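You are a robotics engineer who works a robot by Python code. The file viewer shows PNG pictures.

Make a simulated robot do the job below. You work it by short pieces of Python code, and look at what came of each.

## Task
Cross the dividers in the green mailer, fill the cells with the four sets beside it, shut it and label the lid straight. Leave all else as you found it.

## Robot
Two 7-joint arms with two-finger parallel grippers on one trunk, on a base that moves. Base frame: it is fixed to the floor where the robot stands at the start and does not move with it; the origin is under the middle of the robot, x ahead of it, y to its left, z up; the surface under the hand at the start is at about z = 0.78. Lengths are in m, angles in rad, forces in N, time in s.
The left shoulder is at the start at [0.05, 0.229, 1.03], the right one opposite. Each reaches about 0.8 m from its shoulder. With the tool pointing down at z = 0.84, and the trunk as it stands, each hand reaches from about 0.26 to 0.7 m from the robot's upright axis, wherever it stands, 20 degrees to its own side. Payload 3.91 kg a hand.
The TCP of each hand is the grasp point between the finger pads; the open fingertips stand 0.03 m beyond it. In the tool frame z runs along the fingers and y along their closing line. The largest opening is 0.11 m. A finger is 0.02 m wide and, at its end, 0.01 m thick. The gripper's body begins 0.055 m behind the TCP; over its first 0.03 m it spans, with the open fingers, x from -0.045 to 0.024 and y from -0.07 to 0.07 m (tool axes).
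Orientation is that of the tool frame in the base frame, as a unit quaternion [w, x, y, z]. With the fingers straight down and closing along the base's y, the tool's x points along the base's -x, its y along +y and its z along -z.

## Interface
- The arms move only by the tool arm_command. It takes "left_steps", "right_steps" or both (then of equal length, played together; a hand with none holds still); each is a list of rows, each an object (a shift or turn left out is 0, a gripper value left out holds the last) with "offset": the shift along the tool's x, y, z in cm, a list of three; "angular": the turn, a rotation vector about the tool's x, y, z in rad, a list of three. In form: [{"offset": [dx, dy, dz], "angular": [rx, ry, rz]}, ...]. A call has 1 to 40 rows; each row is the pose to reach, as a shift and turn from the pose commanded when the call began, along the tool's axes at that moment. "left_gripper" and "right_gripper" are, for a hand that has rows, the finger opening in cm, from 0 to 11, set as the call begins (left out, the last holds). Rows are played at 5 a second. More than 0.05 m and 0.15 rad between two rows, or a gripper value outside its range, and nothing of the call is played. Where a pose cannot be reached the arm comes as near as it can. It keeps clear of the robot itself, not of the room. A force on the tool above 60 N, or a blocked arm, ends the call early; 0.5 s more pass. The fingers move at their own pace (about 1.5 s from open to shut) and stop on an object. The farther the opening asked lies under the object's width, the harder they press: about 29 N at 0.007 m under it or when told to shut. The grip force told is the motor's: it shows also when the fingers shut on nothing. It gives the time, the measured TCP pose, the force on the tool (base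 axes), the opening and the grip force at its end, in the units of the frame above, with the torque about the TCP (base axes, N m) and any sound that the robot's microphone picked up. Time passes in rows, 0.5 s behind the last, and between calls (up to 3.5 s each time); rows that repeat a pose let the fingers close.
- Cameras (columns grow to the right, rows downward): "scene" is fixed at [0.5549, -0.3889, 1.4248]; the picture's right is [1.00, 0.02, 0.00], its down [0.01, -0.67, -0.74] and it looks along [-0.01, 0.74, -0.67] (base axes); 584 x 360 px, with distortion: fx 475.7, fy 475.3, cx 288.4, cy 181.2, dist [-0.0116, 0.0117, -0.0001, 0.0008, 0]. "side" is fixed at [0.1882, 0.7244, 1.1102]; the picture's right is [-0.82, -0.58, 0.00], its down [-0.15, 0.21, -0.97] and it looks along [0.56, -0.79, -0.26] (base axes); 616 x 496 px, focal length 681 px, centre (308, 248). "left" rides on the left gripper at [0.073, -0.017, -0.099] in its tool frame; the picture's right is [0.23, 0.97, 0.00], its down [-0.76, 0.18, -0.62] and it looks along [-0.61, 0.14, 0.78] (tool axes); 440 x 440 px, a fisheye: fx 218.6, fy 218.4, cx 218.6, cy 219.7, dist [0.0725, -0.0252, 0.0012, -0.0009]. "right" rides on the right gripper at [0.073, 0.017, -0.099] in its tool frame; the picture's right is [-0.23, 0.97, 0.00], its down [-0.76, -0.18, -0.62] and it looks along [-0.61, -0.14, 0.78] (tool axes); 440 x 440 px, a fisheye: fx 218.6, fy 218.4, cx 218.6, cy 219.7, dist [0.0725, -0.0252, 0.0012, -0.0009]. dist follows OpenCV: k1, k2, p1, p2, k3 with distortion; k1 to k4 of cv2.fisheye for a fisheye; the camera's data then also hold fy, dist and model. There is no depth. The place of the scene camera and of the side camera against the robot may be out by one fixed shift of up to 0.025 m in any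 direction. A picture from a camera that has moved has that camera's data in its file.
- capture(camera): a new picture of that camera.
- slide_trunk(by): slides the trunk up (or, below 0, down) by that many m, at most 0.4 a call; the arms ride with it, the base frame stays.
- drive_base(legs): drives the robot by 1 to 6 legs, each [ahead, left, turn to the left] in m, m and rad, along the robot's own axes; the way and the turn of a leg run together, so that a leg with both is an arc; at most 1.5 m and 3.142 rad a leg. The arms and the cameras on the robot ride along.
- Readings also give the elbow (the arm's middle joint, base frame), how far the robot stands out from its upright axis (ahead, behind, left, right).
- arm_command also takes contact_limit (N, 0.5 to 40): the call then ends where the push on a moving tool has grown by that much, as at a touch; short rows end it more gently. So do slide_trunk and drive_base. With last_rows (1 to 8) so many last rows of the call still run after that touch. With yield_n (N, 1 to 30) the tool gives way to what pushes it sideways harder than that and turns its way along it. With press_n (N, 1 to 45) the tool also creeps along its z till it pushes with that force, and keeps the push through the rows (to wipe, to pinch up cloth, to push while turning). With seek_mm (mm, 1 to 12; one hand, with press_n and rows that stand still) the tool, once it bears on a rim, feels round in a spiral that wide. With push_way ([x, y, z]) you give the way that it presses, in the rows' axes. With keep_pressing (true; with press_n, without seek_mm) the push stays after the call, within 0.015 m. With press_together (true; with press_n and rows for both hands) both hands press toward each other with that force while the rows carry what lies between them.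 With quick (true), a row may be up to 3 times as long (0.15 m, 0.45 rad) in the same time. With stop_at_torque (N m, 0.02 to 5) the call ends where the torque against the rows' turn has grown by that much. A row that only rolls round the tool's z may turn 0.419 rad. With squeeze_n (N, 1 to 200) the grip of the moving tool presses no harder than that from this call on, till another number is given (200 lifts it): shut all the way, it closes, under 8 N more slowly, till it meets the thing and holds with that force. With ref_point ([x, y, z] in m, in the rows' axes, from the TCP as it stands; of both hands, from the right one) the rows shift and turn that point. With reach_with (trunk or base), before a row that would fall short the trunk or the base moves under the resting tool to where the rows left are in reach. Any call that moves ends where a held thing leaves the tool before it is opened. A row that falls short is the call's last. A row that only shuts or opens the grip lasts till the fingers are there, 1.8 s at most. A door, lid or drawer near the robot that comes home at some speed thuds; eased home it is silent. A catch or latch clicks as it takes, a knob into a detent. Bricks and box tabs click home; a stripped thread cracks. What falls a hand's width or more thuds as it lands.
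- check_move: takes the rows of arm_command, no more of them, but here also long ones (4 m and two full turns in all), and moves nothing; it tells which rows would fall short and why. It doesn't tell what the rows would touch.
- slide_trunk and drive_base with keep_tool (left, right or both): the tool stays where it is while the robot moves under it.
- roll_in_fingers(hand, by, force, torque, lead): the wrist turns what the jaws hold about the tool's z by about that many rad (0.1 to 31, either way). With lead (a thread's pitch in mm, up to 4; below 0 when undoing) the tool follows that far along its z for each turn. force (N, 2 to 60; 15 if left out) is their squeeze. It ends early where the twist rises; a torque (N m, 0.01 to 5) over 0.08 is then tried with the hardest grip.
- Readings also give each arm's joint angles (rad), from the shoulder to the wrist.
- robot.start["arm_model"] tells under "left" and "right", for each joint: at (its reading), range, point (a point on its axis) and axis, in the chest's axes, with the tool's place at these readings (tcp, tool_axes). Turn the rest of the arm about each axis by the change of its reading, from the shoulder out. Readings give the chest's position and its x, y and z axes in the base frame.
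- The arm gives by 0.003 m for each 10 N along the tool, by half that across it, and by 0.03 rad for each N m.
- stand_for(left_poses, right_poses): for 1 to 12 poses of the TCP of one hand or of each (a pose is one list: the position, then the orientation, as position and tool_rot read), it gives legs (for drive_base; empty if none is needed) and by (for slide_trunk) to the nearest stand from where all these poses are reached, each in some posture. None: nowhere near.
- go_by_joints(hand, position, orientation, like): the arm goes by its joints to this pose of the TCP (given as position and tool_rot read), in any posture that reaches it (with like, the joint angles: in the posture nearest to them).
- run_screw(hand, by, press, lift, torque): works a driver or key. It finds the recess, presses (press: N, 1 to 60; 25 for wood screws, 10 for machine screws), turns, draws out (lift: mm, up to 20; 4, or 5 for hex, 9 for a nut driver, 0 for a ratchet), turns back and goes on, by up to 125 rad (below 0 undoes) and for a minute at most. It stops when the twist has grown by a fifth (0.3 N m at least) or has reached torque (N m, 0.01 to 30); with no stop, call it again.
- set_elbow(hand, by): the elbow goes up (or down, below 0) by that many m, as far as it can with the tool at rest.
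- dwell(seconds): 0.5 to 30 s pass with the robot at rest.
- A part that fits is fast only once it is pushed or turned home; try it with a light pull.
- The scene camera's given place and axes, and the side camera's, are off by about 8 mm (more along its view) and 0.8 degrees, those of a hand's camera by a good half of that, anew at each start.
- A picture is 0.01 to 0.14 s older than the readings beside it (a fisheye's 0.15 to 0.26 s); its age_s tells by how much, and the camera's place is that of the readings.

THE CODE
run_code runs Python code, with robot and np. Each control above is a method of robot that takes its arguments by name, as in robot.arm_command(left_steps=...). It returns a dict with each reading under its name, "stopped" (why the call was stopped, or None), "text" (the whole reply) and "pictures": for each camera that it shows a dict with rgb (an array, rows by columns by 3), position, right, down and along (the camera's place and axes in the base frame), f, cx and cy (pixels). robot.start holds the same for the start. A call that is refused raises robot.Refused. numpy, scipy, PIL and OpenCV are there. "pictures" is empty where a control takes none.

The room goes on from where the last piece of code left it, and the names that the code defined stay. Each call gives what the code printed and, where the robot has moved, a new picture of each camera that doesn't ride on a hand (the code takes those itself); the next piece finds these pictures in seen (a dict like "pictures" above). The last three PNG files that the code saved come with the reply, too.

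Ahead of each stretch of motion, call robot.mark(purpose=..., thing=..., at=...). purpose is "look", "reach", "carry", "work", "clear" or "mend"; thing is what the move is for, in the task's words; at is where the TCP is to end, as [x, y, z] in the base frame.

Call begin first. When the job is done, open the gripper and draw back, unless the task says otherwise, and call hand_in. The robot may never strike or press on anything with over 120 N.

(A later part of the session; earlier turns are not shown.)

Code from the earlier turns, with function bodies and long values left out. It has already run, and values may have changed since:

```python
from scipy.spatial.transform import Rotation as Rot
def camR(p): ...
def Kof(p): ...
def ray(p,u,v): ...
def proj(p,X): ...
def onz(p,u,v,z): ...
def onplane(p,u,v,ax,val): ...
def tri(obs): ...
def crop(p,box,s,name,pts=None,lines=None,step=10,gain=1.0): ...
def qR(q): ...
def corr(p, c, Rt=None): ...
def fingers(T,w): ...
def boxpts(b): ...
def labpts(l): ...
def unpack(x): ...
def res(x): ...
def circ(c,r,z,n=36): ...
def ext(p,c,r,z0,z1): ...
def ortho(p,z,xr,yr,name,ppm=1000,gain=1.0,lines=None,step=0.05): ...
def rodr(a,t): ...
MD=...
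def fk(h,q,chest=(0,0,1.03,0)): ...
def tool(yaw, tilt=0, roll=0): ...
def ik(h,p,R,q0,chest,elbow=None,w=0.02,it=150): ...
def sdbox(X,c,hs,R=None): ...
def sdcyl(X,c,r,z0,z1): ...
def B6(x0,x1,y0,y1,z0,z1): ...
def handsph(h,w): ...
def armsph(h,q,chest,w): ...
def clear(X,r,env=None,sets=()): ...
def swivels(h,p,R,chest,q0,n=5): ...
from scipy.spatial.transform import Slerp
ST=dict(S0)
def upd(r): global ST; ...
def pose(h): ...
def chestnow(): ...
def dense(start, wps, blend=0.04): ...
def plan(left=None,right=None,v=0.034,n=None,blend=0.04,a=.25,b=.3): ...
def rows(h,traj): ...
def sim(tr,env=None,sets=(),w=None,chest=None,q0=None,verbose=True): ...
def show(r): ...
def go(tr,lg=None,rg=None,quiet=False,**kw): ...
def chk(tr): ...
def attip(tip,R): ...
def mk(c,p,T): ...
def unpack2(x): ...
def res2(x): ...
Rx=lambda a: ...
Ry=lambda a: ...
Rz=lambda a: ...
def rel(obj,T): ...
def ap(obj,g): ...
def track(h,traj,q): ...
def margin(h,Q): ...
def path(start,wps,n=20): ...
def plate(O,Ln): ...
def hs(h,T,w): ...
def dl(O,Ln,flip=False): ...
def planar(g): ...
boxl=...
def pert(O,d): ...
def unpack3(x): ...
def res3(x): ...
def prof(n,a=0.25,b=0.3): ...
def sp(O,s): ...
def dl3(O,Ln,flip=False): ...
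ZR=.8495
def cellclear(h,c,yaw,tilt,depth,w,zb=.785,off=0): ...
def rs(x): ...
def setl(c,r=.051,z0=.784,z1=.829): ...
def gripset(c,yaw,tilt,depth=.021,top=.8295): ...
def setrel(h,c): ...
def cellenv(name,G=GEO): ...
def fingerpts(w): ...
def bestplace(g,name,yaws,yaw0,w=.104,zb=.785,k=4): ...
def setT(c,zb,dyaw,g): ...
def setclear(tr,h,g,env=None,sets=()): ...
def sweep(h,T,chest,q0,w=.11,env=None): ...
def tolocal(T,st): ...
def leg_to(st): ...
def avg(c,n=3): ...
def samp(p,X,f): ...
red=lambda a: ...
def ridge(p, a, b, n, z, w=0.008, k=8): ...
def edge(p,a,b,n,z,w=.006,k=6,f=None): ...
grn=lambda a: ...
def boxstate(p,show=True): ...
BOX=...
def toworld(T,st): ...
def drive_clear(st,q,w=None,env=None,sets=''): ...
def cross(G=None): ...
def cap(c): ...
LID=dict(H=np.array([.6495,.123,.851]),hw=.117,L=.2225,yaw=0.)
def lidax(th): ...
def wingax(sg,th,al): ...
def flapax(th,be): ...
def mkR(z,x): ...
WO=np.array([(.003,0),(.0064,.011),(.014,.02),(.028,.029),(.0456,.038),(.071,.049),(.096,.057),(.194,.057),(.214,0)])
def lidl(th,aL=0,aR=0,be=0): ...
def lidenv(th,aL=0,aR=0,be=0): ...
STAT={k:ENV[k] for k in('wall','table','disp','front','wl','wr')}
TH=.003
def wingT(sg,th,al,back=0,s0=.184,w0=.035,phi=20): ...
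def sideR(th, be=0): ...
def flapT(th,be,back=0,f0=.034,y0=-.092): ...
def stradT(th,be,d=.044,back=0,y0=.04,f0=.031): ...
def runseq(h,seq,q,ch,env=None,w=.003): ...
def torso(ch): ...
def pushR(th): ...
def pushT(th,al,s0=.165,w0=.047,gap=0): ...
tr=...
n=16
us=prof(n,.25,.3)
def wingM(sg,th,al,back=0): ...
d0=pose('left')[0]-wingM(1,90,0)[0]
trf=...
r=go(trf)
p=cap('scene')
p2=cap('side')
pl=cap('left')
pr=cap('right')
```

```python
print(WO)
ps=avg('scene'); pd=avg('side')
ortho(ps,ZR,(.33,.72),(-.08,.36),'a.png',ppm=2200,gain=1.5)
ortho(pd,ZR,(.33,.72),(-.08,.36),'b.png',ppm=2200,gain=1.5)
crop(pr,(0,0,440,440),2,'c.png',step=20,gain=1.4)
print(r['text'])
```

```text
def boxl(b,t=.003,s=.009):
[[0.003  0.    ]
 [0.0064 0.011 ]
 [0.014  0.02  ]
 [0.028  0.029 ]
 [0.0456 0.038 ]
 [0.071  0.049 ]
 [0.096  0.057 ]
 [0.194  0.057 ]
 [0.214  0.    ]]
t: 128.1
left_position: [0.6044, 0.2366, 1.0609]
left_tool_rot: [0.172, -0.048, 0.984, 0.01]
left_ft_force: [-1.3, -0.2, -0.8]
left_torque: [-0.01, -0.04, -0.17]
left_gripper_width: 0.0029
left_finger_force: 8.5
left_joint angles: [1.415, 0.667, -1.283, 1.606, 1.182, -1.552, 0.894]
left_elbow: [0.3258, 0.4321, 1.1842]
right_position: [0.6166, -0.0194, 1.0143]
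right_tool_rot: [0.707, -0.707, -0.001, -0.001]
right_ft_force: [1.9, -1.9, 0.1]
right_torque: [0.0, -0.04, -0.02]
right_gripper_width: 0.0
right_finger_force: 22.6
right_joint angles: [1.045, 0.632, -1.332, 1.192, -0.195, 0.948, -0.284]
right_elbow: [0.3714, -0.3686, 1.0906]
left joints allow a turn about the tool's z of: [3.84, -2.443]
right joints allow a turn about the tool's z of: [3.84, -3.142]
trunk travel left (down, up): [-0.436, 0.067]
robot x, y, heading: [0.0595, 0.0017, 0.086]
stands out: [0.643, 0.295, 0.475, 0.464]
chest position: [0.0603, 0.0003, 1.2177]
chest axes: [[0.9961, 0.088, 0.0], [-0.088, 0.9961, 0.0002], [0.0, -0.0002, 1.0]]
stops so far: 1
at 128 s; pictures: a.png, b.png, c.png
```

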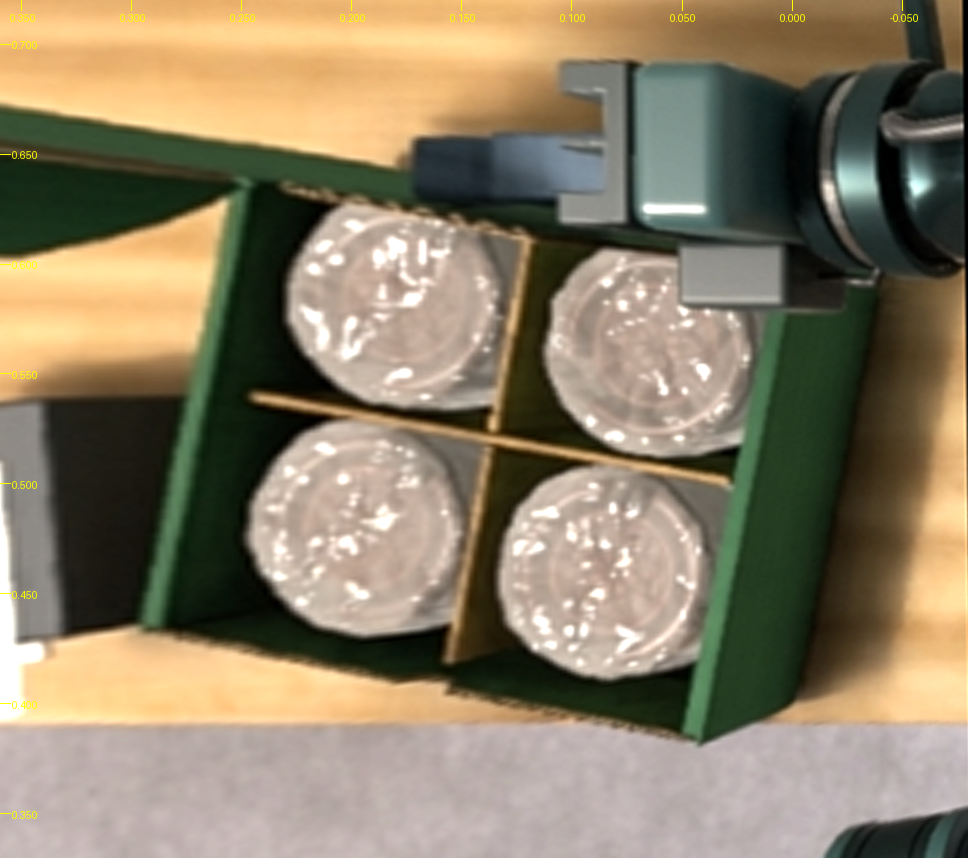

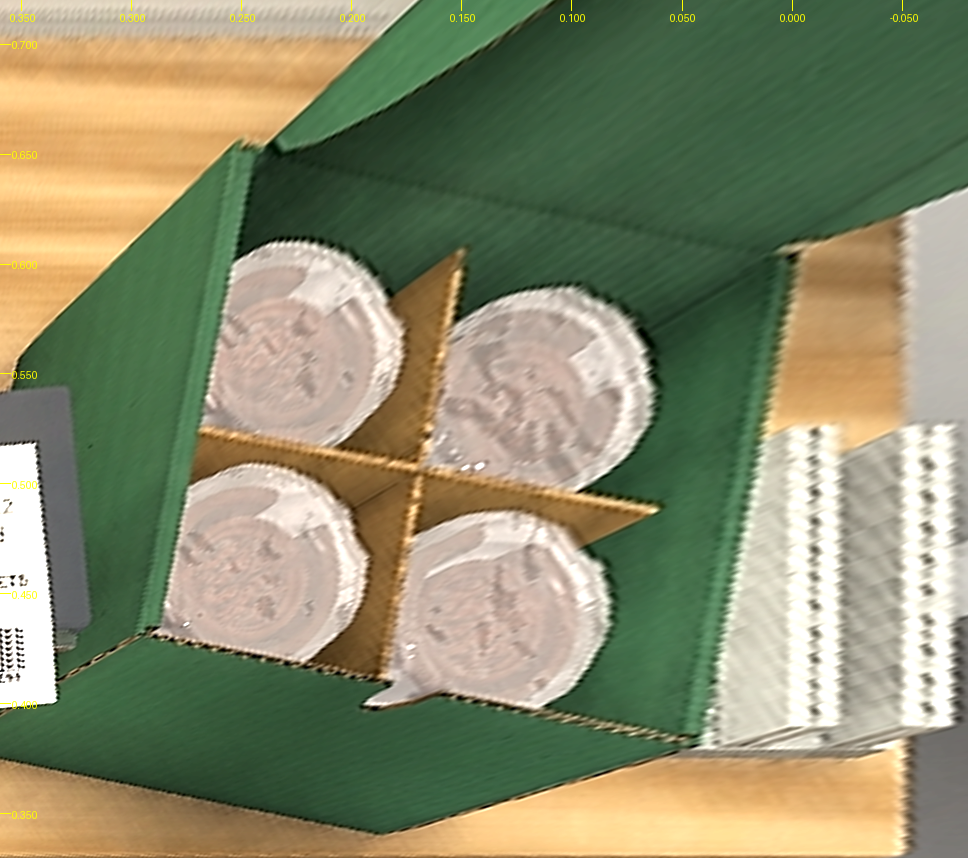

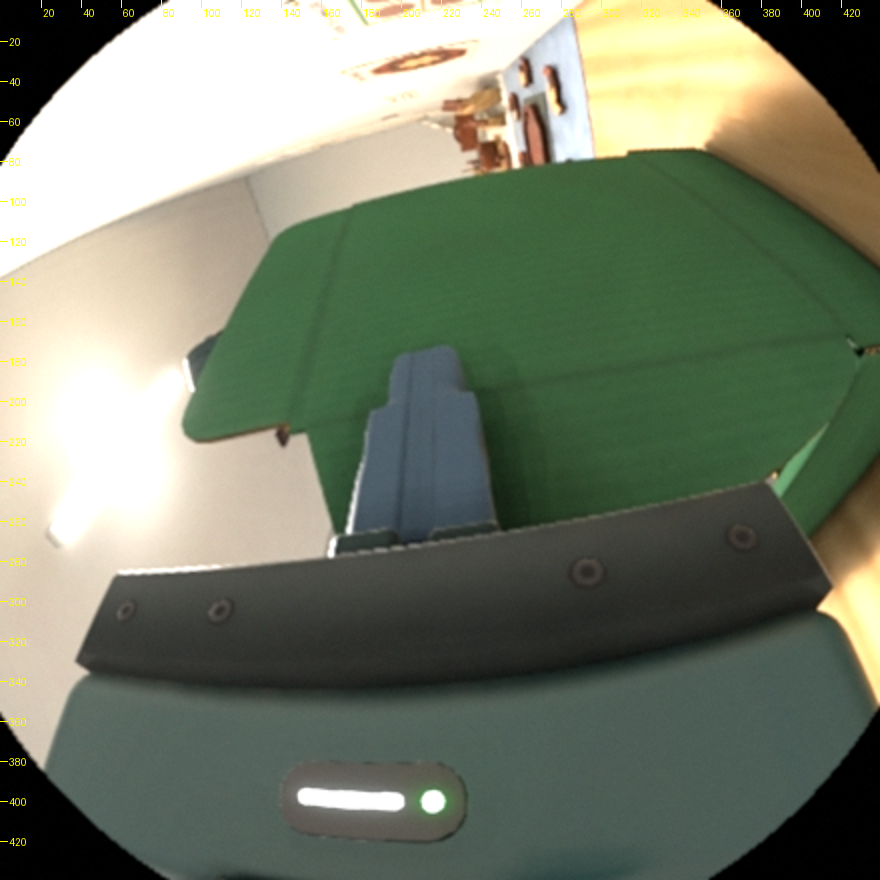

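```python
BOX0=np.array(BOX,float).copy(); LID0=dict(LID); LID0['H']=np.array(LID['H']).copy()
def setbox(cx,cy,yaw):
    global BOX
    BOX=np.array([cx,cy,yaw,*BOX0[3:]]); M=rodr([0,0,1],yaw-BOX0[2])
    LID['H']=np.array([cx,cy,0])+M@(LID0['H']-np.array([BOX0[0],BOX0[1],0])); LID['yaw']=yaw-BOX0[2]
def pivbox(yaw,piv=None):
    # box pose when turned about the left wing crease
    P=LID0['H']+np.array([0,LID0['hw'],0]); M=rodr([0,0,1],yaw-BOX0[2]); c=(P if piv is None else piv)+M@(np.array([BOX0[0],BOX0[1],P[2]])-P); setbox(c[0],c[1],yaw)
pivbox(np.radians(-11.2)); print(BOX,LID)
crop(ps,(160,20,420,350),3,'a.png',lines=lidl(90,107,0,0)+boxl(BOX,s=.0098)[:2],gain=1.3)
crop(pd,(170,20,560,480),2,'b.png',lines=lidl(90,107,0,0)+boxl(BOX,s=.0098)[:2],gain=1.3)
crop(pr,(0,0,440,440),2,'c.png',step=20,gain=1.4,lines=lidl(90,107,0,0))
print(MD['right']['rg'])
```

```text
[ 0.5164  0.1469 -0.1955  0.2267  0.2589  0.7818  0.0677] {'H': array([0.628 , 0.1253, 0.85  ]), 'hw': 0.117, 'L': 0.2227, 'yaw': np.float64(-0.19650797096234623)}
[[-1.1519  2.9671]
 [-0.4014  2.5656]
 [-2.5656  2.5656]
 [ 0.0349  2.5133]
 [-2.8623  2.8623]
 [-2.0071  2.0071]
 [-3.002   3.002 ]]
at 128 s; pictures: a.png, b.png, c.png
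```

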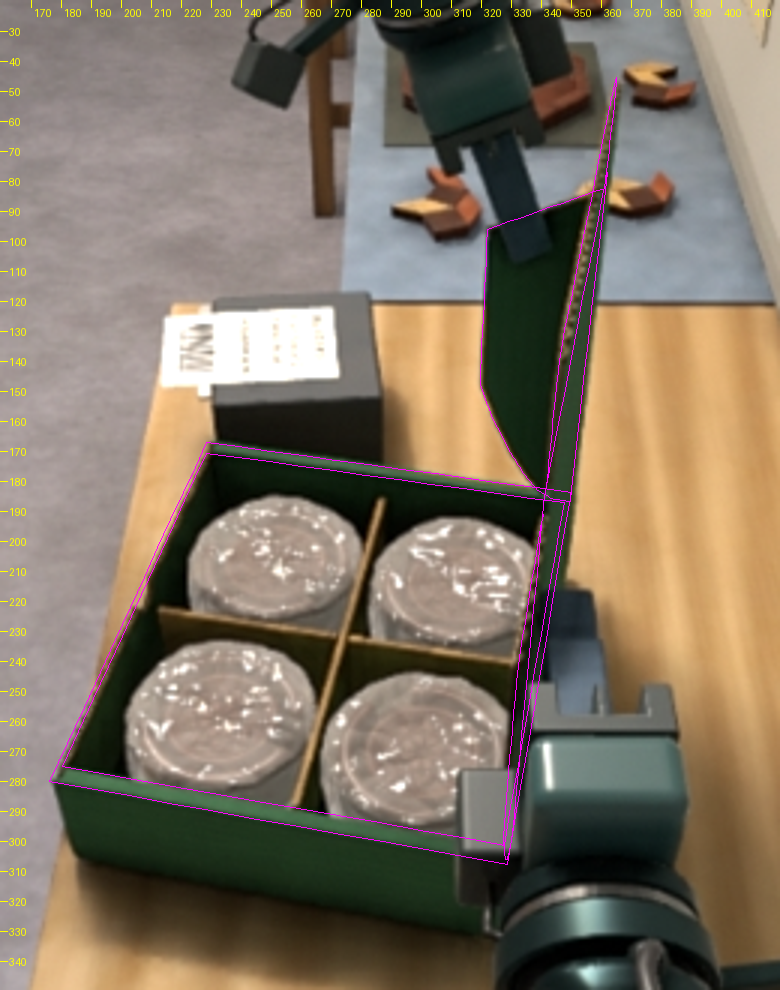

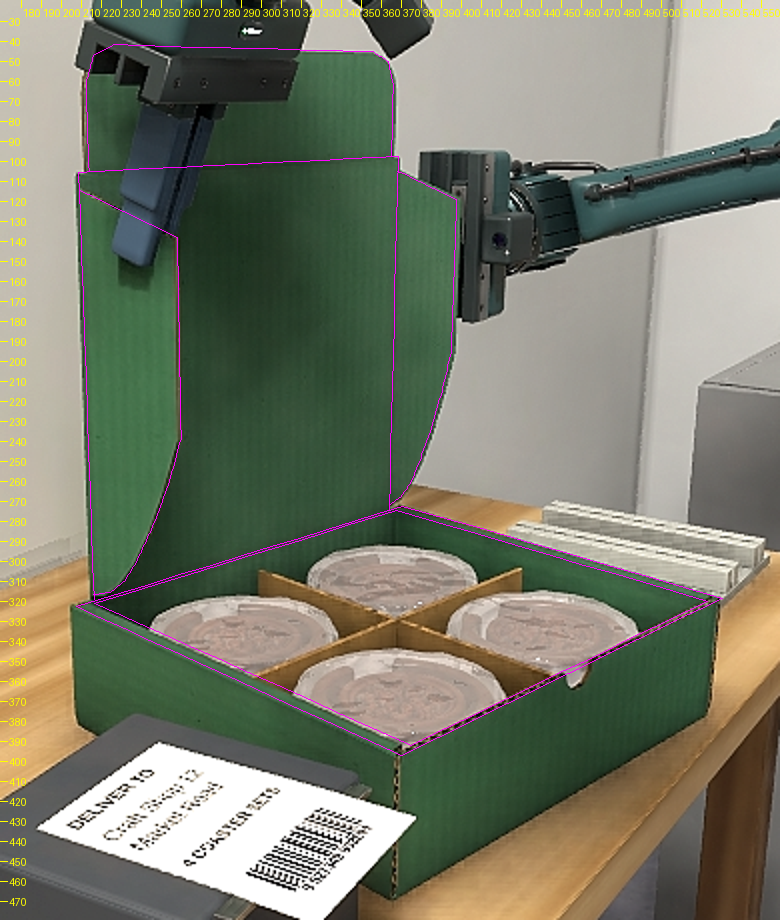

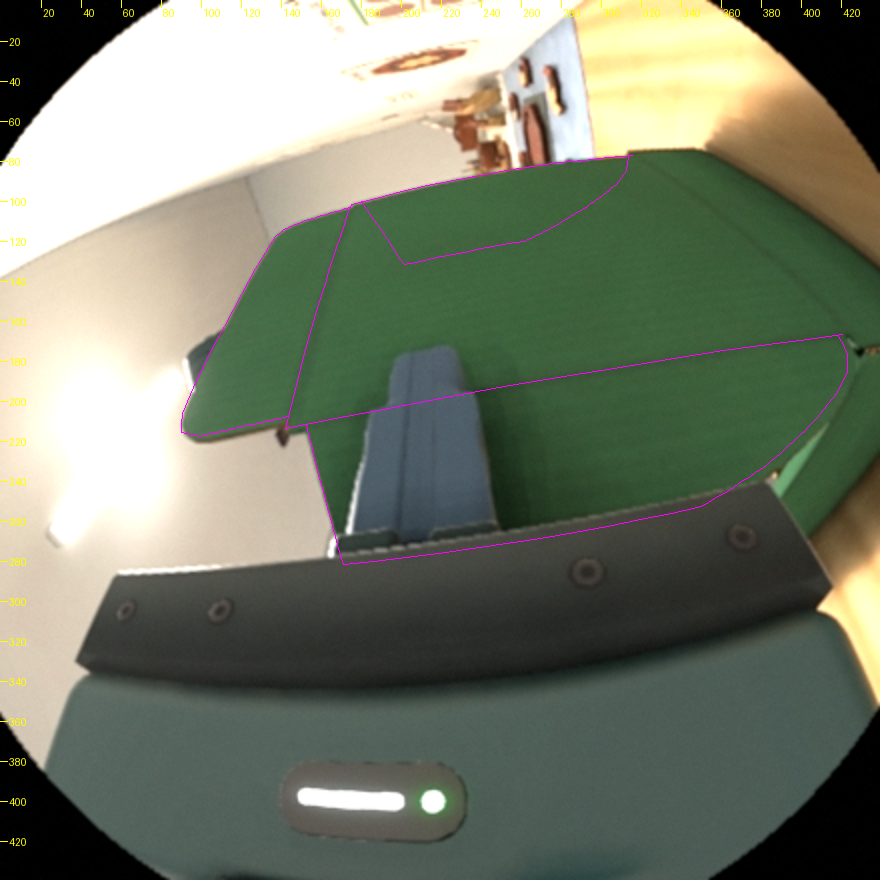

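```python
def wingG(sg,th,al,phi,c,s0,w0,back=0):
    C,s,w=wingax(sg,th,al); s_,m,Y=lidax(th); f=np.radians(phi); z=-(np.cos(f)*s+np.sin(f)*w); R=mkR(z,c*(w*np.cos(f)-s*np.sin(f)))
    return attip(C+m*TH/2+s0*s+w0*w-z*back,R)
ch=chestnow(); q0=np.array(ST['right_joint angles'])
for phi in (10,20,35,50,65,90):
  for c in (1,-1):
    s0=.184 if phi<40 else .175; w0=.035 if phi<40 else .028
    pivbox(np.radians(-11.2)); T0=wingG(-1,90,0,phi,c,s0,w0)
    seq=path(pose('right'),[(pose('right')[0]+[.02,-.06,.01],pose('right')[1]),wingG(-1,90,0,phi,c,s0,w0,.05),T0],20)
    fold=[]
    for u in np.linspace(0,1,14)[1:]:
        pivbox(np.radians(-11.2*(1-u))); fold.append(wingG(-1,90,125*u,phi,c,s0,w0))
    sw=[wingG(-1,90,a,phi,c,s0,w0) for a in(115,105,96)]+[wingG(-1,t,96,phi,c,s0,w0) for t in np.linspace(85,36,10)]
    Q,o=runseq('right',seq+fold+sw,q0,ch)
    print(phi,c,'err',Q[:20,7].max().round(3),Q[20:33,7].max().round(3),Q[33:,7].max().round(3),'marg',margin('right',Q[:33]),margin('right',Q[33:]),min(o)[:3])
pivbox(np.radians(-11.2))
```

```text
10 1 err 0.001 0.445 0.404 marg [0.15 0.   0.   0.75 2.09 0.96 0.  ] [0.12 0.   0.   0.38 1.49 0.46 0.  ] (0.0767, 'torso', 45)
10 -1 err 0.0 0.0 0.0 marg [1.06 0.46 0.56 1.   1.49 0.62 1.3 ] [0.93 0.17 0.12 0.38 0.37 0.32 0.16] (0.0767, 'torso', 45)
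20 1 err 0.0 0.432 0.384 marg [0.   0.   0.   0.73 2.02 0.96 0.  ] [0.07 0.   0.   0.4  1.56 0.2  0.  ] (0.0635, 'torso', 45)
20 -1 err 0.0 0.0 0.0 marg [1.06 0.45 0.61 0.82 1.26 0.59 1.15] [1.   0.16 0.09 0.4  0.24 0.09 0.18] (0.0635, 'torso', 45)
35 1 err 0.0 0.406 0.356 marg [0.   0.   0.   0.54 1.92 0.95 0.  ] [0.   0.   0.   0.44 1.57 0.   0.  ] (0.0488, 'torso', 45)
35 -1 err 0.0 0.0 0.052 marg [1.18 0.43 0.72 0.6  0.81 0.37 1.  ] [1.19 0.   0.   0.44 0.09 0.   0.05] (0.0488, 'torso', 45)
50 1 err 0.0 0.007 0.122 marg [0.72 0.11 0.   0.47 1.29 0.72 0.71] [0.74 0.   0.   0.52 1.41 0.   0.08] (0.0603, 'torso', 45)
50 -1 err 0.0 0.0 0.126 marg [1.38 0.4  0.81 0.47 0.29 0.08 1.08] [1.31 0.   0.   0.52 0.   0.   0.09] (0.0575, 'torso', 45)
65 1 err 0.0 0.0 0.03 marg [1.19 0.32 0.4  0.4  2.24 0.07 0.91] [1.34 0.43 0.33 0.59 1.63 0.   0.73] (0.0943, 'torso', 44)
65 -1 err 0.0 0.043 0.189 marg [1.34 0.33 0.6  0.39 0.   0.05 0.95] [1.28 0.   0.   0.59 0.   0.   0.12] (0.0664, 'torso', 44)
90 1 err 0.0 0.0 0.0 marg [1.07 0.   0.98 0.48 1.25 0.52 1.67] [1.32 0.11 1.48 0.75 0.61 0.2  0.66] (-0.0571, 'torso', 28)
90 -1 err 0.0 0.0 0.0 marg [1.62 0.14 1.23 0.48 1.64 0.31 1.1 ] [1.53 0.28 1.21 0.74 0.86 0.1  1.1 ] (0.0688, 'torso', 45)
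at 128 s; pictures: none, as the robot has not moved
```

```python
pR,RR=pose('right'); pL=pose('left')
t2=plan(right=[(pR+[.012,-.03,.002],RR),(pR+[.008,-.088,.012],RR)],n=7,a=.35,b=.35)
t2['left']=[pL]*7
robot.mark(purpose='mend',thing='right wing of the mailer lid (the mailer turned instead of the wing folding)',at=list(map(float,t2['right'][-1][0])))
r=go(t2,lg=5,rg=2.5)
ps=avg('scene'); pd=avg('side'); pl=cap('left')
crop(ps,(160,20,420,350),3,'a.png',lines=lidl(90,107,0,0)+boxl(BOX,s=.0098)[:2],gain=1.3)
crop(pd,(170,20,560,480),2,'b.png',lines=lidl(90,107,0,0)+boxl(BOX,s=.0098)[:2],gain=1.3)
crop(pl,(100,40,340,300),3.4,'c.png',step=20,gain=1.6,lines=[lidl(90,a,0,0)[1] for a in(107,90,75)])
```

```text
stopped: None t 129.8
left [0.6059, 0.2357, 1.0617] [0.172, -0.05, 0.984, 0.009] F [0.3, 1.5, -0.6] T [0.01, 0.01, -0.06] w 0.0499 gf 0.8 q [ 1.42  0.66 -1.28  1.61  1.18 -1.56  0.9 ] el [0.3258, 0.4321, 1.1842]
right [0.6241, -0.1085, 1.0254] [0.707, -0.707, -0.001, -0.001] F [0.0, 0.0, 0.6] T [0.04, -0.02, -0.02] w 0.0251 gf 0.1 q [ 1.06  0.77 -1.32  1.14 -0.16  1.14 -0.28] el [0.3528, -0.4045, 1.1061]
   left joints allow a turn about the tool's z of: [3.84, -2.443]
   right joints allow a turn about the tool's z of: [3.665, -2.967]
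   robot x, y, heading: [0.0595, 0.0017, 0.086]
   chest position: [0.0604, 0.0006, 1.2175]
   stops so far: 1
  err right [-0.5 -1.1 -0.9] [0. 0. 0.]
  err left [ 1.5 -0.9  0.8] [-0.15 -0.01  0.21]
  cam-tcp left [-0.4 -0.3 -0.1]
at 130 s; pictures: scene, side, a.png, b.png, c.png
```

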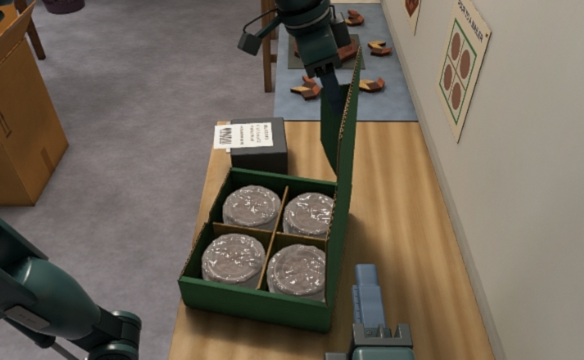

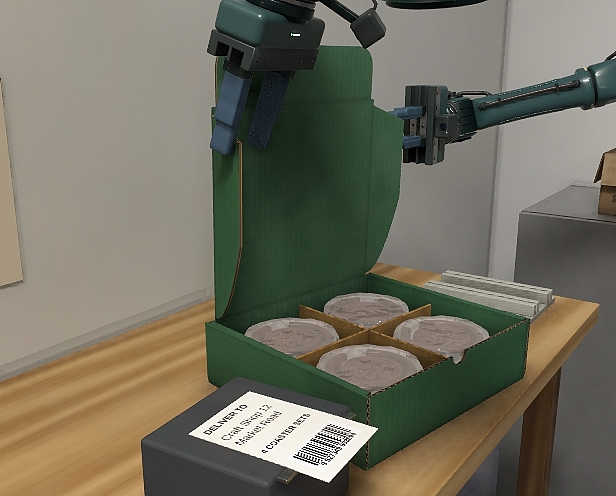

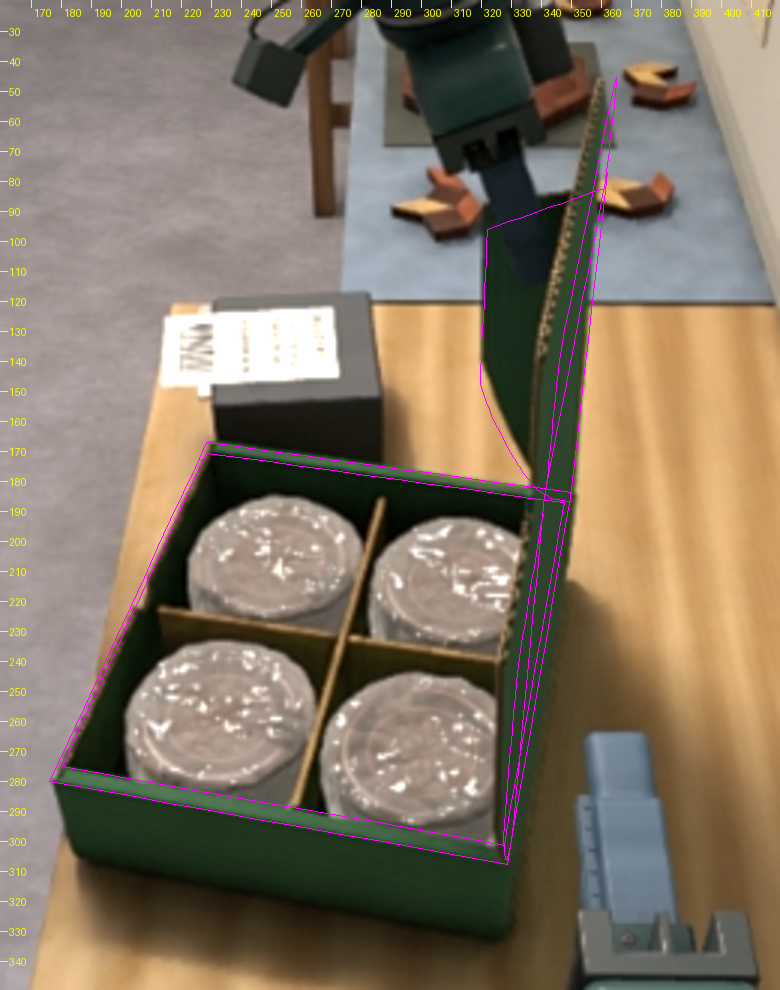

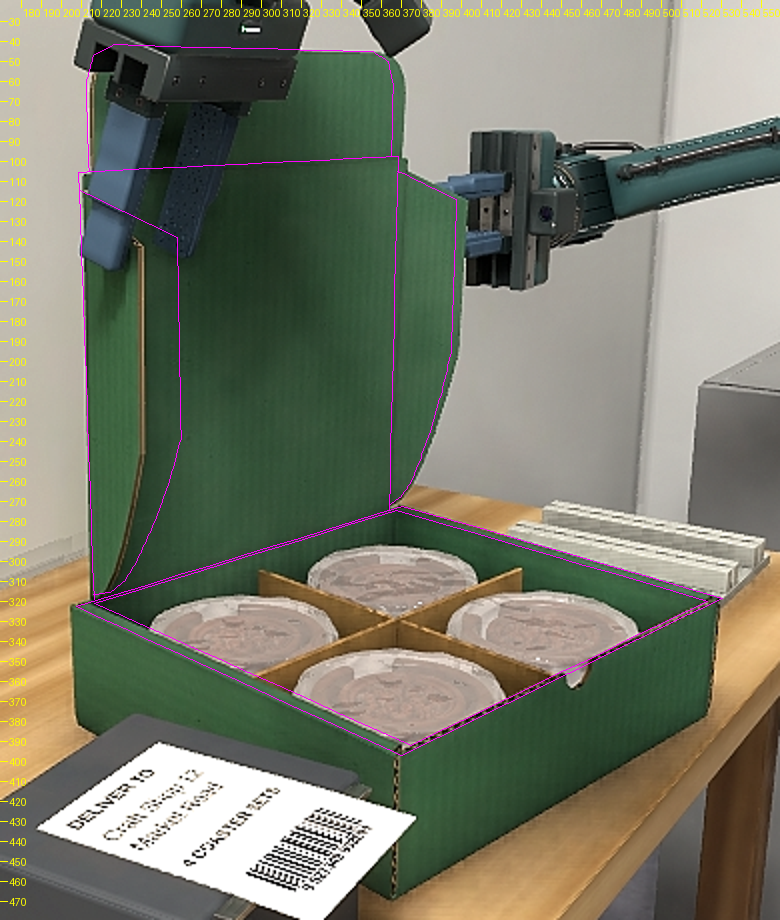

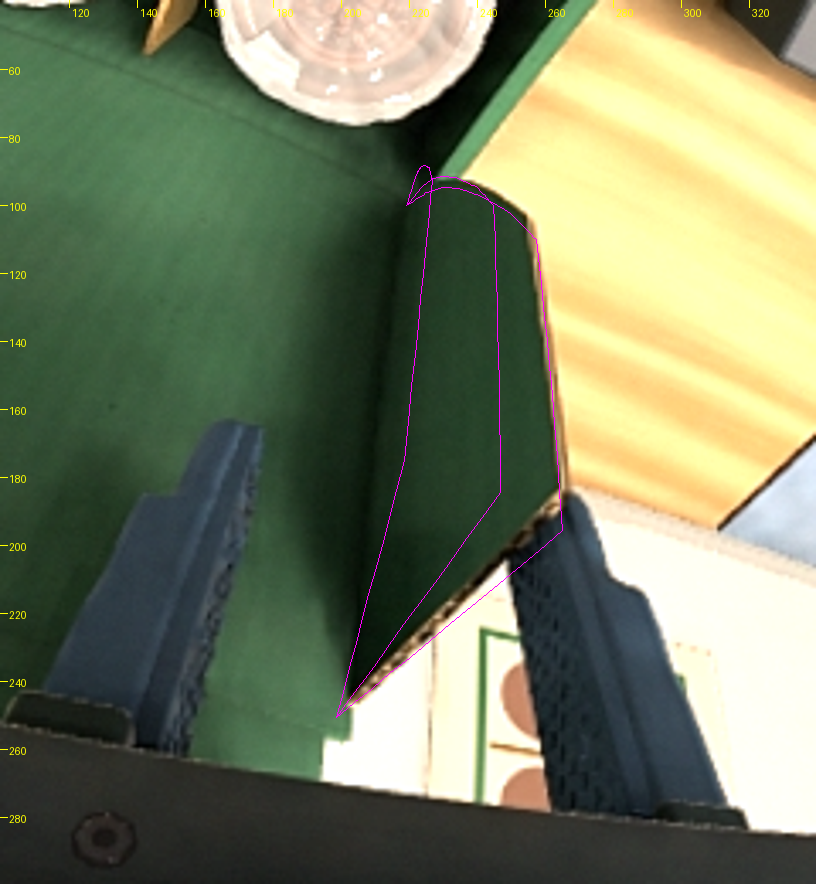

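```python
def flapG(th,be,back=0,f0=.040,y0=-.092,pit=0,c=1):
    C,f,n,Y=flapax(th,be); a=np.radians(pit); z=np.cos(a)*Y+np.sin(a)*f
    return attip(C+f0*f+n*TH/2+y0*Y-z*back,mkR(z,-c*f))
RACK={'rack':(np.array([.5075,-.17,.796]),np.array([.0825,.06,.015]))}
ch=chestnow(); q0=np.array(ST['right_joint angles'])
for phi,TE in((12,36),(15,38),(20,40),(15,36)):
  for pit,c in((0,1),(15,1),(0,-1)):
    s0=.184; w0=.035
    pivbox(np.radians(-11.2)); T0=wingG(-1,89,0,phi,-1,s0,w0)
    A=path(pose('right'),[wingG(-1,89,0,phi,-1,s0,w0,.06),T0],16)
    B=[]
    for u in np.linspace(0,1,11)[1:]:
        pivbox(np.radians(-11.2*(1-u))); B.append(wingG(-1,89,96*u,phi,-1,s0,w0))
    C_=[wingG(-1,t,96,phi,-1,s0,w0) for t in np.linspace(85,TE,10)]
    Tb=wingG(-1,TE,96,phi,-1,s0,w0,.035)
    D=path(C_[-1],[Tb,flapG(TE,0,.05,pit=pit,c=c),flapG(TE,0,pit=pit,c=c)],20)
    E=[flapG(TE+(20-TE)*u,100*u,pit=pit,c=c) for u in np.linspace(0,1,11)[1:]]+[flapG(t,100,pit=pit,c=c) for t in(17,15,13)]+[flapG(13,100,.04,pit=pit,c=c)]
    Q,o=runseq('right',A+B+C_+D+E,q0,ch,env={**torso(ch),**RACK,'table':STAT['table']})
    print(phi,TE,pit,c,'err',[Q[a:b,7].max().round(3) for a,b in((0,26),(26,36),(36,56),(56,70))],'margC',margin('right',Q[26:36]),'D',margin('right',Q[36:56]),'E',margin('right',Q[56:]),min(o[:56]),min(o[56:]))
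pivbox(np.radians(-11.2))
crop(ps,(300,20,400,350),3,'a.png',lines=lidl(89,74,0,0),gain=1.3)
crop(pd,(190,20,420,330),3,'b.png',lines=lidl(89,74,0,0),gain=1.3)
```

```text
12 36 0 1 err [np.float64(0.0), np.float64(0.0), np.float64(0.037), np.float64(0.0)] margC [0.98 0.21 0.14 0.39 0.31 0.24 0.2 ] D [1.12 0.19 0.15 0.09 0.   0.16 0.  ] E [1.58 1.12 0.41 0.57 0.   1.19 0.72] (0.0442, 'torso', 38) (0.0015, 'rack', 69)
12 36 15 1 err [np.float64(0.0), np.float64(0.0), np.float64(0.031), np.float64(0.0)] margC [0.98 0.21 0.14 0.39 0.31 0.24 0.2 ] D [1.13 0.19 0.14 0.12 0.   0.17 0.07] E [1.48 1.04 0.24 0.76 0.   0.99 0.57] (0.0443, 'torso', 38) (0.0363, 'rack', 68)
12 36 0 -1 err [np.float64(0.0), np.float64(0.0), np.float64(0.456), np.float64(0.563)] margC [0.98 0.21 0.14 0.39 0.31 0.24 0.2 ] D [0.92 0.   0.   0.05 0.   0.   0.  ] E [1.02 0.   0.   0.25 0.   0.   0.01] (0.0121, 'torso', 42) (0.0185, 'torso', 69)
15 38 0 1 err [np.float64(0.0), np.float64(0.0), np.float64(0.028), np.float64(0.0)] margC [1.   0.23 0.16 0.39 0.29 0.21 0.24] D [1.12 0.21 0.17 0.09 0.   0.13 0.02] E [1.59 1.12 0.46 0.57 0.   1.19 0.63] (0.0454, 'torso', 38) (0.0015, 'rack', 69)
15 38 15 1 err [np.float64(0.0), np.float64(0.0), np.float64(0.024), np.float64(0.0)] margC [1.   0.23 0.16 0.39 0.29 0.21 0.24] D [1.14 0.21 0.17 0.12 0.   0.14 0.11] E [1.49 1.06 0.28 0.76 0.   1.   0.51] (0.0455, 'torso', 38) (0.0363, 'rack', 68)
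15 38 0 -1 err [np.float64(0.0), np.float64(0.0), np.float64(0.444), np.float64(0.563)] margC [1.   0.23 0.16 0.39 0.29 0.21 0.24] D [0.89 0.   0.   0.04 0.   0.   0.  ] E [0.98 0.   0.   0.23 0.   0.   0.  ] (0.015, 'torso', 42) (0.0185, 'torso', 69)
20 40 0 1 err [np.float64(0.0), np.float64(0.0), np.float64(0.031), np.float64(0.0)] margC [1.05 0.25 0.18 0.4  0.23 0.13 0.28] D [1.14 0.24 0.19 0.08 0.   0.05 0.04] E [1.54 1.12 0.42 0.57 0.   1.19 0.6 ] (0.0437, 'torso', 38) (0.0015, 'rack', 69)
20 40 15 1 err [np.float64(0.0), np.float64(0.0), np.float64(0.027), np.float64(0.0)] margC [1.05 0.25 0.18 0.4  0.23 0.13 0.28] D [1.17 0.23 0.14 0.12 0.   0.06 0.15] E [1.46 1.05 0.25 0.76 0.   0.98 0.48] (0.0438, 'torso', 38) (0.0363, 'rack', 68)
20 40 0 -1 err [np.float64(0.0), np.float64(0.0), np.float64(0.433), np.float64(0.563)] margC [1.05 0.25 0.18 0.4  0.23 0.13 0.28] D [0.85 0.   0.   0.02 0.   0.   0.  ] E [0.95 0.   0.   0.21 0.   0.   0.  ] (0.0169, 'torso', 42) (0.0185, 'torso', 69)
15 36 0 1 err [np.float64(0.0), np.float64(0.0), np.float64(0.056), np.float64(0.0)] margC [1.   0.2  0.13 0.39 0.27 0.17 0.21] D [1.15 0.18 0.14 0.08 0.   0.09 0.  ] E [1.49 1.11 0.3  0.57 0.12 1.17 0.8 ] (0.0391, 'torso', 38) (0.0015, 'rack', 69)
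15 36 15 1 err [np.float64(0.0), np.float64(0.0), np.float64(0.046), np.float64(0.0)] margC [1.   0.2  0.13 0.39 0.27 0.17 0.21] D [1.13 0.18 0.09 0.12 0.   0.1  0.04] E [1.45 1.02 0.19 0.76 0.   0.97 0.6 ] (0.0392, 'torso', 38) (0.0363, 'rack', 68)
15 36 0 -1 err [np.float64(0.0), np.float64(0.0), np.float64(0.456), np.float64(0.563)] margC [1.   0.2  0.13 0.39 0.27 0.17 0.21] D [0.92 0.   0.   0.06 0.   0.   0.  ] E [1.02 0.   0.   0.25 0.   0.   0.01] (0.0104, 'torso', 42) (0.0185, 'torso', 69)
at 130 s; pictures: a.png, b.png
```

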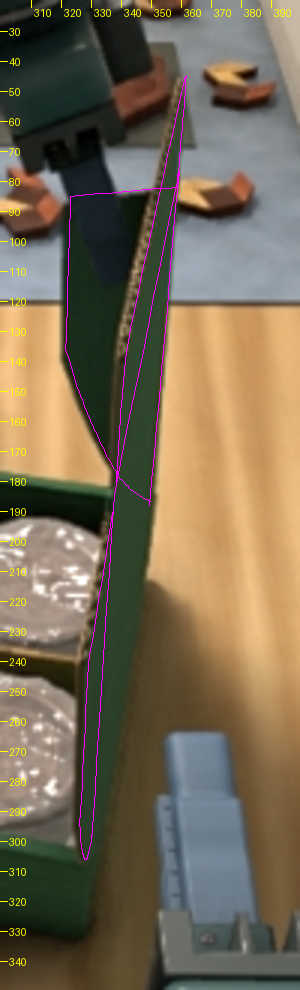

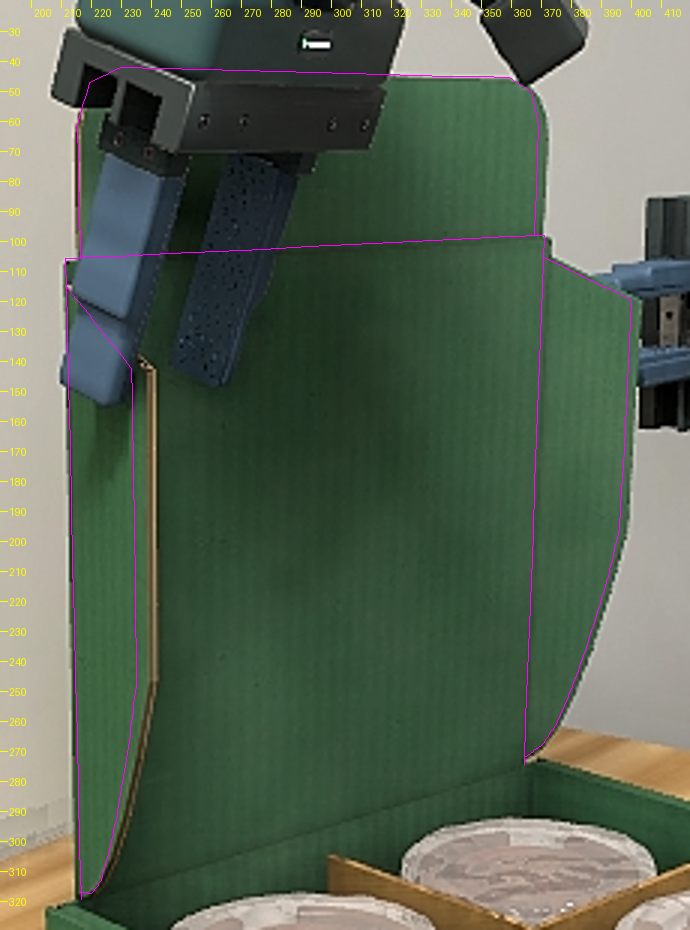

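```python
phi,TE,pit=15,38,12; s0=.184; w0=.035
pivbox(np.radians(-11.2)); T0=wingG(-1,88.5,0,phi,-1,s0,w0)
A=path(pose('right'),[wingG(-1,88.5,0,phi,-1,s0,w0,.06),T0],16)
B=[]
for u in np.linspace(0,1,11)[1:]:
    pivbox(np.radians(-11.2*(1-u))); B.append(wingG(-1,88.5,96*u,phi,-1,s0,w0))
C_=[wingG(-1,t,96,phi,-1,s0,w0) for t in np.linspace(85,TE,10)]+[wingG(-1,TE,96,phi,-1,s0,w0,b) for b in(.015,.03)]
Q,o=runseq('right',A+B+C_,q0,ch); print(Q[[0,8,15,20,25,30,35,37]].round(2))
qa=Q[-1,:7]
F0=flapG(TE,0,.045,pit=pit)
Q2,o=runseq('right',path(pose('right'),[F0],12),q0,ch); qb=Q2[-1,:7]; print('flap q from push family',Q2[-1].round(2))
E=[flapG(TE,0,pit=pit)]+[flapG(TE+(20-TE)*u,100*u,pit=pit) for u in np.linspace(0,1,11)[1:]]+[flapG(t,100,pit=pit) for t in(17,15,13)]+[flapG(13,100,.04,pit=pit)]
Q3,o=runseq('right',E,qb,ch,env={**torso(ch),**RACK,'table':STAT['table']}); print(Q3[::3].round(2),margin('right',Q3),min(o))
env={**lidenv(TE,96,88,0),**STAT,**torso(ch)}
for u in np.linspace(0,1,9):
    q=qa*(1-u)+qb*u; t,R,J,_=fk('right',q,ch); X,rr=armsph('right',q,ch,.025); print(round(u,2),t.round(3),R[:,2].round(2),R[:,0].round(2),clear(X[:-7],rr[:-7],env=env))
pivbox(np.radians(-11.2))
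```

```text
[[ 1.07  0.77 -1.33  1.14 -0.18  1.14 -0.29  0.  ]
 [ 1.63  0.66 -1.6   1.35 -0.93  1.28 -0.33  0.  ]
 [ 1.76  0.51 -1.76  1.52 -1.35  1.23 -0.31  0.  ]
 [ 1.85  0.45 -1.86  1.62 -1.51  1.17  0.62  0.  ]
 [ 1.88  0.24 -1.92  1.46 -1.53  1.28  1.4   0.  ]
 [ 1.95  0.19 -2.11  2.01 -2.12  1.29  2.18  0.  ]
 [ 1.69 -0.16 -2.4   2.07 -2.58  1.8   2.76  0.  ]
 [ 1.68 -0.19 -2.36  2.14 -2.54  1.9   2.78  0.  ]]
flap q from push family [ 0.89  0.92 -1.46  1.72 -0.    0.91  0.07  0.  ]
[[ 0.9   0.83 -1.47  1.75 -0.01  0.79  0.07  0.  ]
 [ 0.82  0.83 -1.41  1.75 -0.25  0.77 -0.4   0.  ]
 [ 0.72  0.82 -1.34  1.75 -0.47  0.71 -0.87  0.  ]
 [ 0.6   0.79 -1.23  1.74 -0.67  0.62 -1.38  0.  ]
 [ 0.49  0.75 -1.16  1.69 -0.74  0.6  -1.68  0.  ]] [1.58 1.14 1.1  0.76 2.11 1.22 1.23] (0.0299, 'rack', 13)
0.0 [0.429 0.011 0.958] [ 0.92 -0.03 -0.39] [ 0.39 -0.1   0.92] (0.0096, 'wingR', 0)
0.12 [ 0.405 -0.03   0.91 ] [ 0.67 -0.3  -0.68] [0.72 0.07 0.69] (0.0271, 'flap', 98)
0.25 [ 0.357 -0.057  0.878] [ 0.25 -0.44 -0.86] [0.97 0.09 0.24] (0.0187, 'flap', 98)
0.38 [ 0.303 -0.061  0.871] [-0.22 -0.4  -0.89] [ 0.96  0.06 -0.27] (0.036, 'wingR', 98)
0.5 [ 0.264 -0.043  0.888] [-0.63 -0.18 -0.76] [ 0.75  0.09 -0.65] (0.0017, 'flap', 97)
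0.62 [ 0.26  -0.015  0.922] [-0.84  0.16 -0.51] [ 0.54  0.23 -0.81] (0.0115, 'flap', 97)
0.75 [0.296 0.005 0.959] [-0.81  0.53 -0.24] [ 0.48  0.38 -0.79] (0.0342, 'wingR', 98)
0.88 [0.367 0.    0.988] [-0.56  0.83 -0.01] [ 0.6   0.4  -0.69] (0.0323, 'flap', 63)
1.0 [ 0.455 -0.041  1.001] [-0.16  0.98  0.13] [ 0.77  0.21 -0.6 ] (0.0273, 'flap', 32)
at 130 s; pictures: none, as the robot has not moved
```

```python
pivbox(np.radians(-11.2)); TH0=88.5
T0=wingG(-1,TH0,0,15,-1,.184,.036)
Tb=wingG(-1,TH0,0,15,-1,.184,.036,.055)
pR,RR=pose('right')
Rm=Slerp([0,1],Rot.from_matrix([RR,T0[1]]))(.55).as_matrix()
t3=plan(right=[(np.array([.605,-.105,1.10]),Rm,.06),(Tb[0],Tb[1],.03),T0],v=.04)
env={**lidenv(TH0,79,0,0),'wall':STAT['wall'],**torso(ch)}
sim(t3,env=env,w={'right':.025}); chk(t3)
q=np.array(ST['right_joint angles'])
for i,T in enumerate(t3['right']):
    X,rr=hs('right',T,.025); print(i,T[0].round(3),clear(X,rr,env=env))
X,rr=hs('left',pose('left'),.05); print(clear(X,rr,env={k:env[k] for k in('lid','flap')}))
```

```text
n 20 clear {'right': (0.0095, 'wingR', 0, 17)} arms (0.1426, 19) ikerr {'right': 0.0} {'right': array([ 1.74,  0.51, -1.73,  1.52, -1.36,  1.24, -0.31])}
every row is in reach
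0 [ 0.624 -0.108  1.026] (0.0433, 'wingR', 0)
1 [ 0.623 -0.108  1.03 ] (0.0422, 'wingR', 31)
2 [ 0.622 -0.108  1.035] (0.0401, 'wingR', 31)
3 [ 0.62  -0.108  1.042] (0.0376, 'wingR', 31)
4 [ 0.617 -0.107  1.051] (0.0355, 'wingR', 31)
5 [ 0.615 -0.107  1.062] (0.0352, 'wingR', 31)
6 [ 0.612 -0.106  1.072] (0.0372, 'wingR', 31)
7 [ 0.61  -0.106  1.082] (0.0407, 'wingR', 32)
8 [ 0.607 -0.104  1.092] (0.0437, 'wingR', 32)
9 [ 0.604 -0.1    1.099] (0.044, 'wingR', 32)
10 [ 0.601 -0.092  1.103] (0.0414, 'wingR', 32)
11 [ 0.597 -0.082  1.106] (0.0376, 'wingR', 32)
12 [ 0.594 -0.071  1.108] (0.0344, 'wingR', 0)
13 [ 0.591 -0.061  1.111] (0.0319, 'wingR', 0)
14 [ 0.588 -0.052  1.113] (0.0319, 'wingR', 0)
15 [ 0.587 -0.044  1.107] (0.0262, 'wingR', 0)
16 [ 0.587 -0.038  1.091] (0.0134, 'wingR', 0)
17 [ 0.589 -0.034  1.075] (0.0095, 'wingR', 0)
18 [ 0.589 -0.032  1.065] (0.0095, 'wingR', 0)
19 [ 0.59  -0.031  1.062] (0.0095, 'wingR', 0)
(0.0106, 'lid', 31)
at 130 s; pictures: scene, side
```

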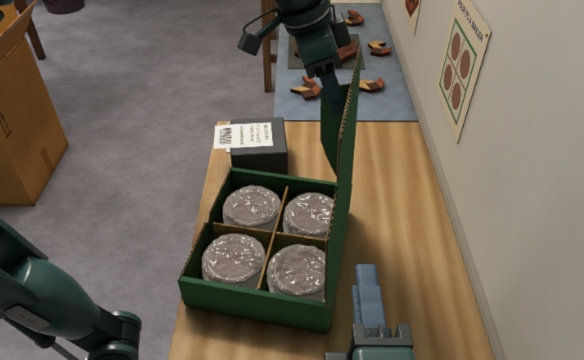

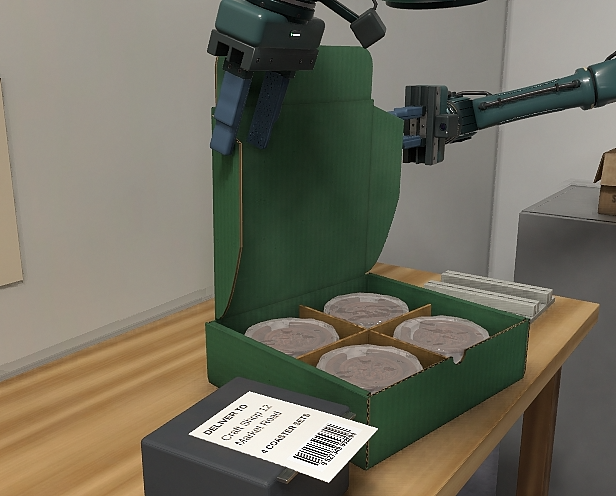

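```python
robot.mark(purpose='mend',thing='right wing of the mailer lid: pinch it to fold it without turning the mailer',at=list(map(float,T0[0])))
r=go(t3)
ps=avg('scene'); pd=avg('side'); pr=cap('right')
crop(ps,(160,20,420,350),3,'a.png',lines=lidl(88.5,79,0,0)+boxl(BOX,s=.0098)[:2],gain=1.3)
crop(pd,(170,20,560,480),2,'b.png',lines=lidl(88.5,79,0,0)+boxl(BOX,s=.0098)[:2],gain=1.3)
crop(pr,(0,0,440,440),2,'c.png',step=20,gain=1.4,lines=lidl(88.5,79,0,0))
```

```text
stopped: None t 134.0
left [0.6058, 0.2359, 1.0616] [0.172, -0.05, 0.984, 0.009] F [-0.1, 0.5, -0.5] T [0.03, 0.01, 0.01] w 0.0499 gf 0.8 q [ 1.44  0.67 -1.31  1.6   1.2  -1.55  0.91] el [0.3283, 0.433, 1.1876]
right [0.5879, -0.0309, 1.0641] [-0.077, 0.766, 0.629, 0.108] F [0.5, 0.1, 0.3] T [0.0, 0.0, -0.04] w 0.0251 gf 0.0 q [ 1.76  0.52 -1.73  1.52 -1.34  1.25 -0.31] el [0.4142, -0.3325, 1.2637]
   right joints allow a turn about the tool's z of: [3.665, -2.618]
   robot x, y, heading: [0.0595, 0.0017, 0.086]
   chest position: [0.0599, 0.001, 1.2136]
   stops so far: 1
  err right [-1.8 -0.1  2.2] [ 0.3   0.42 -0.09]
  cam-tcp right [ 0.5  1.2 -1.5]
at 134 s; pictures: scene, side, a.png, b.png, c.png
```

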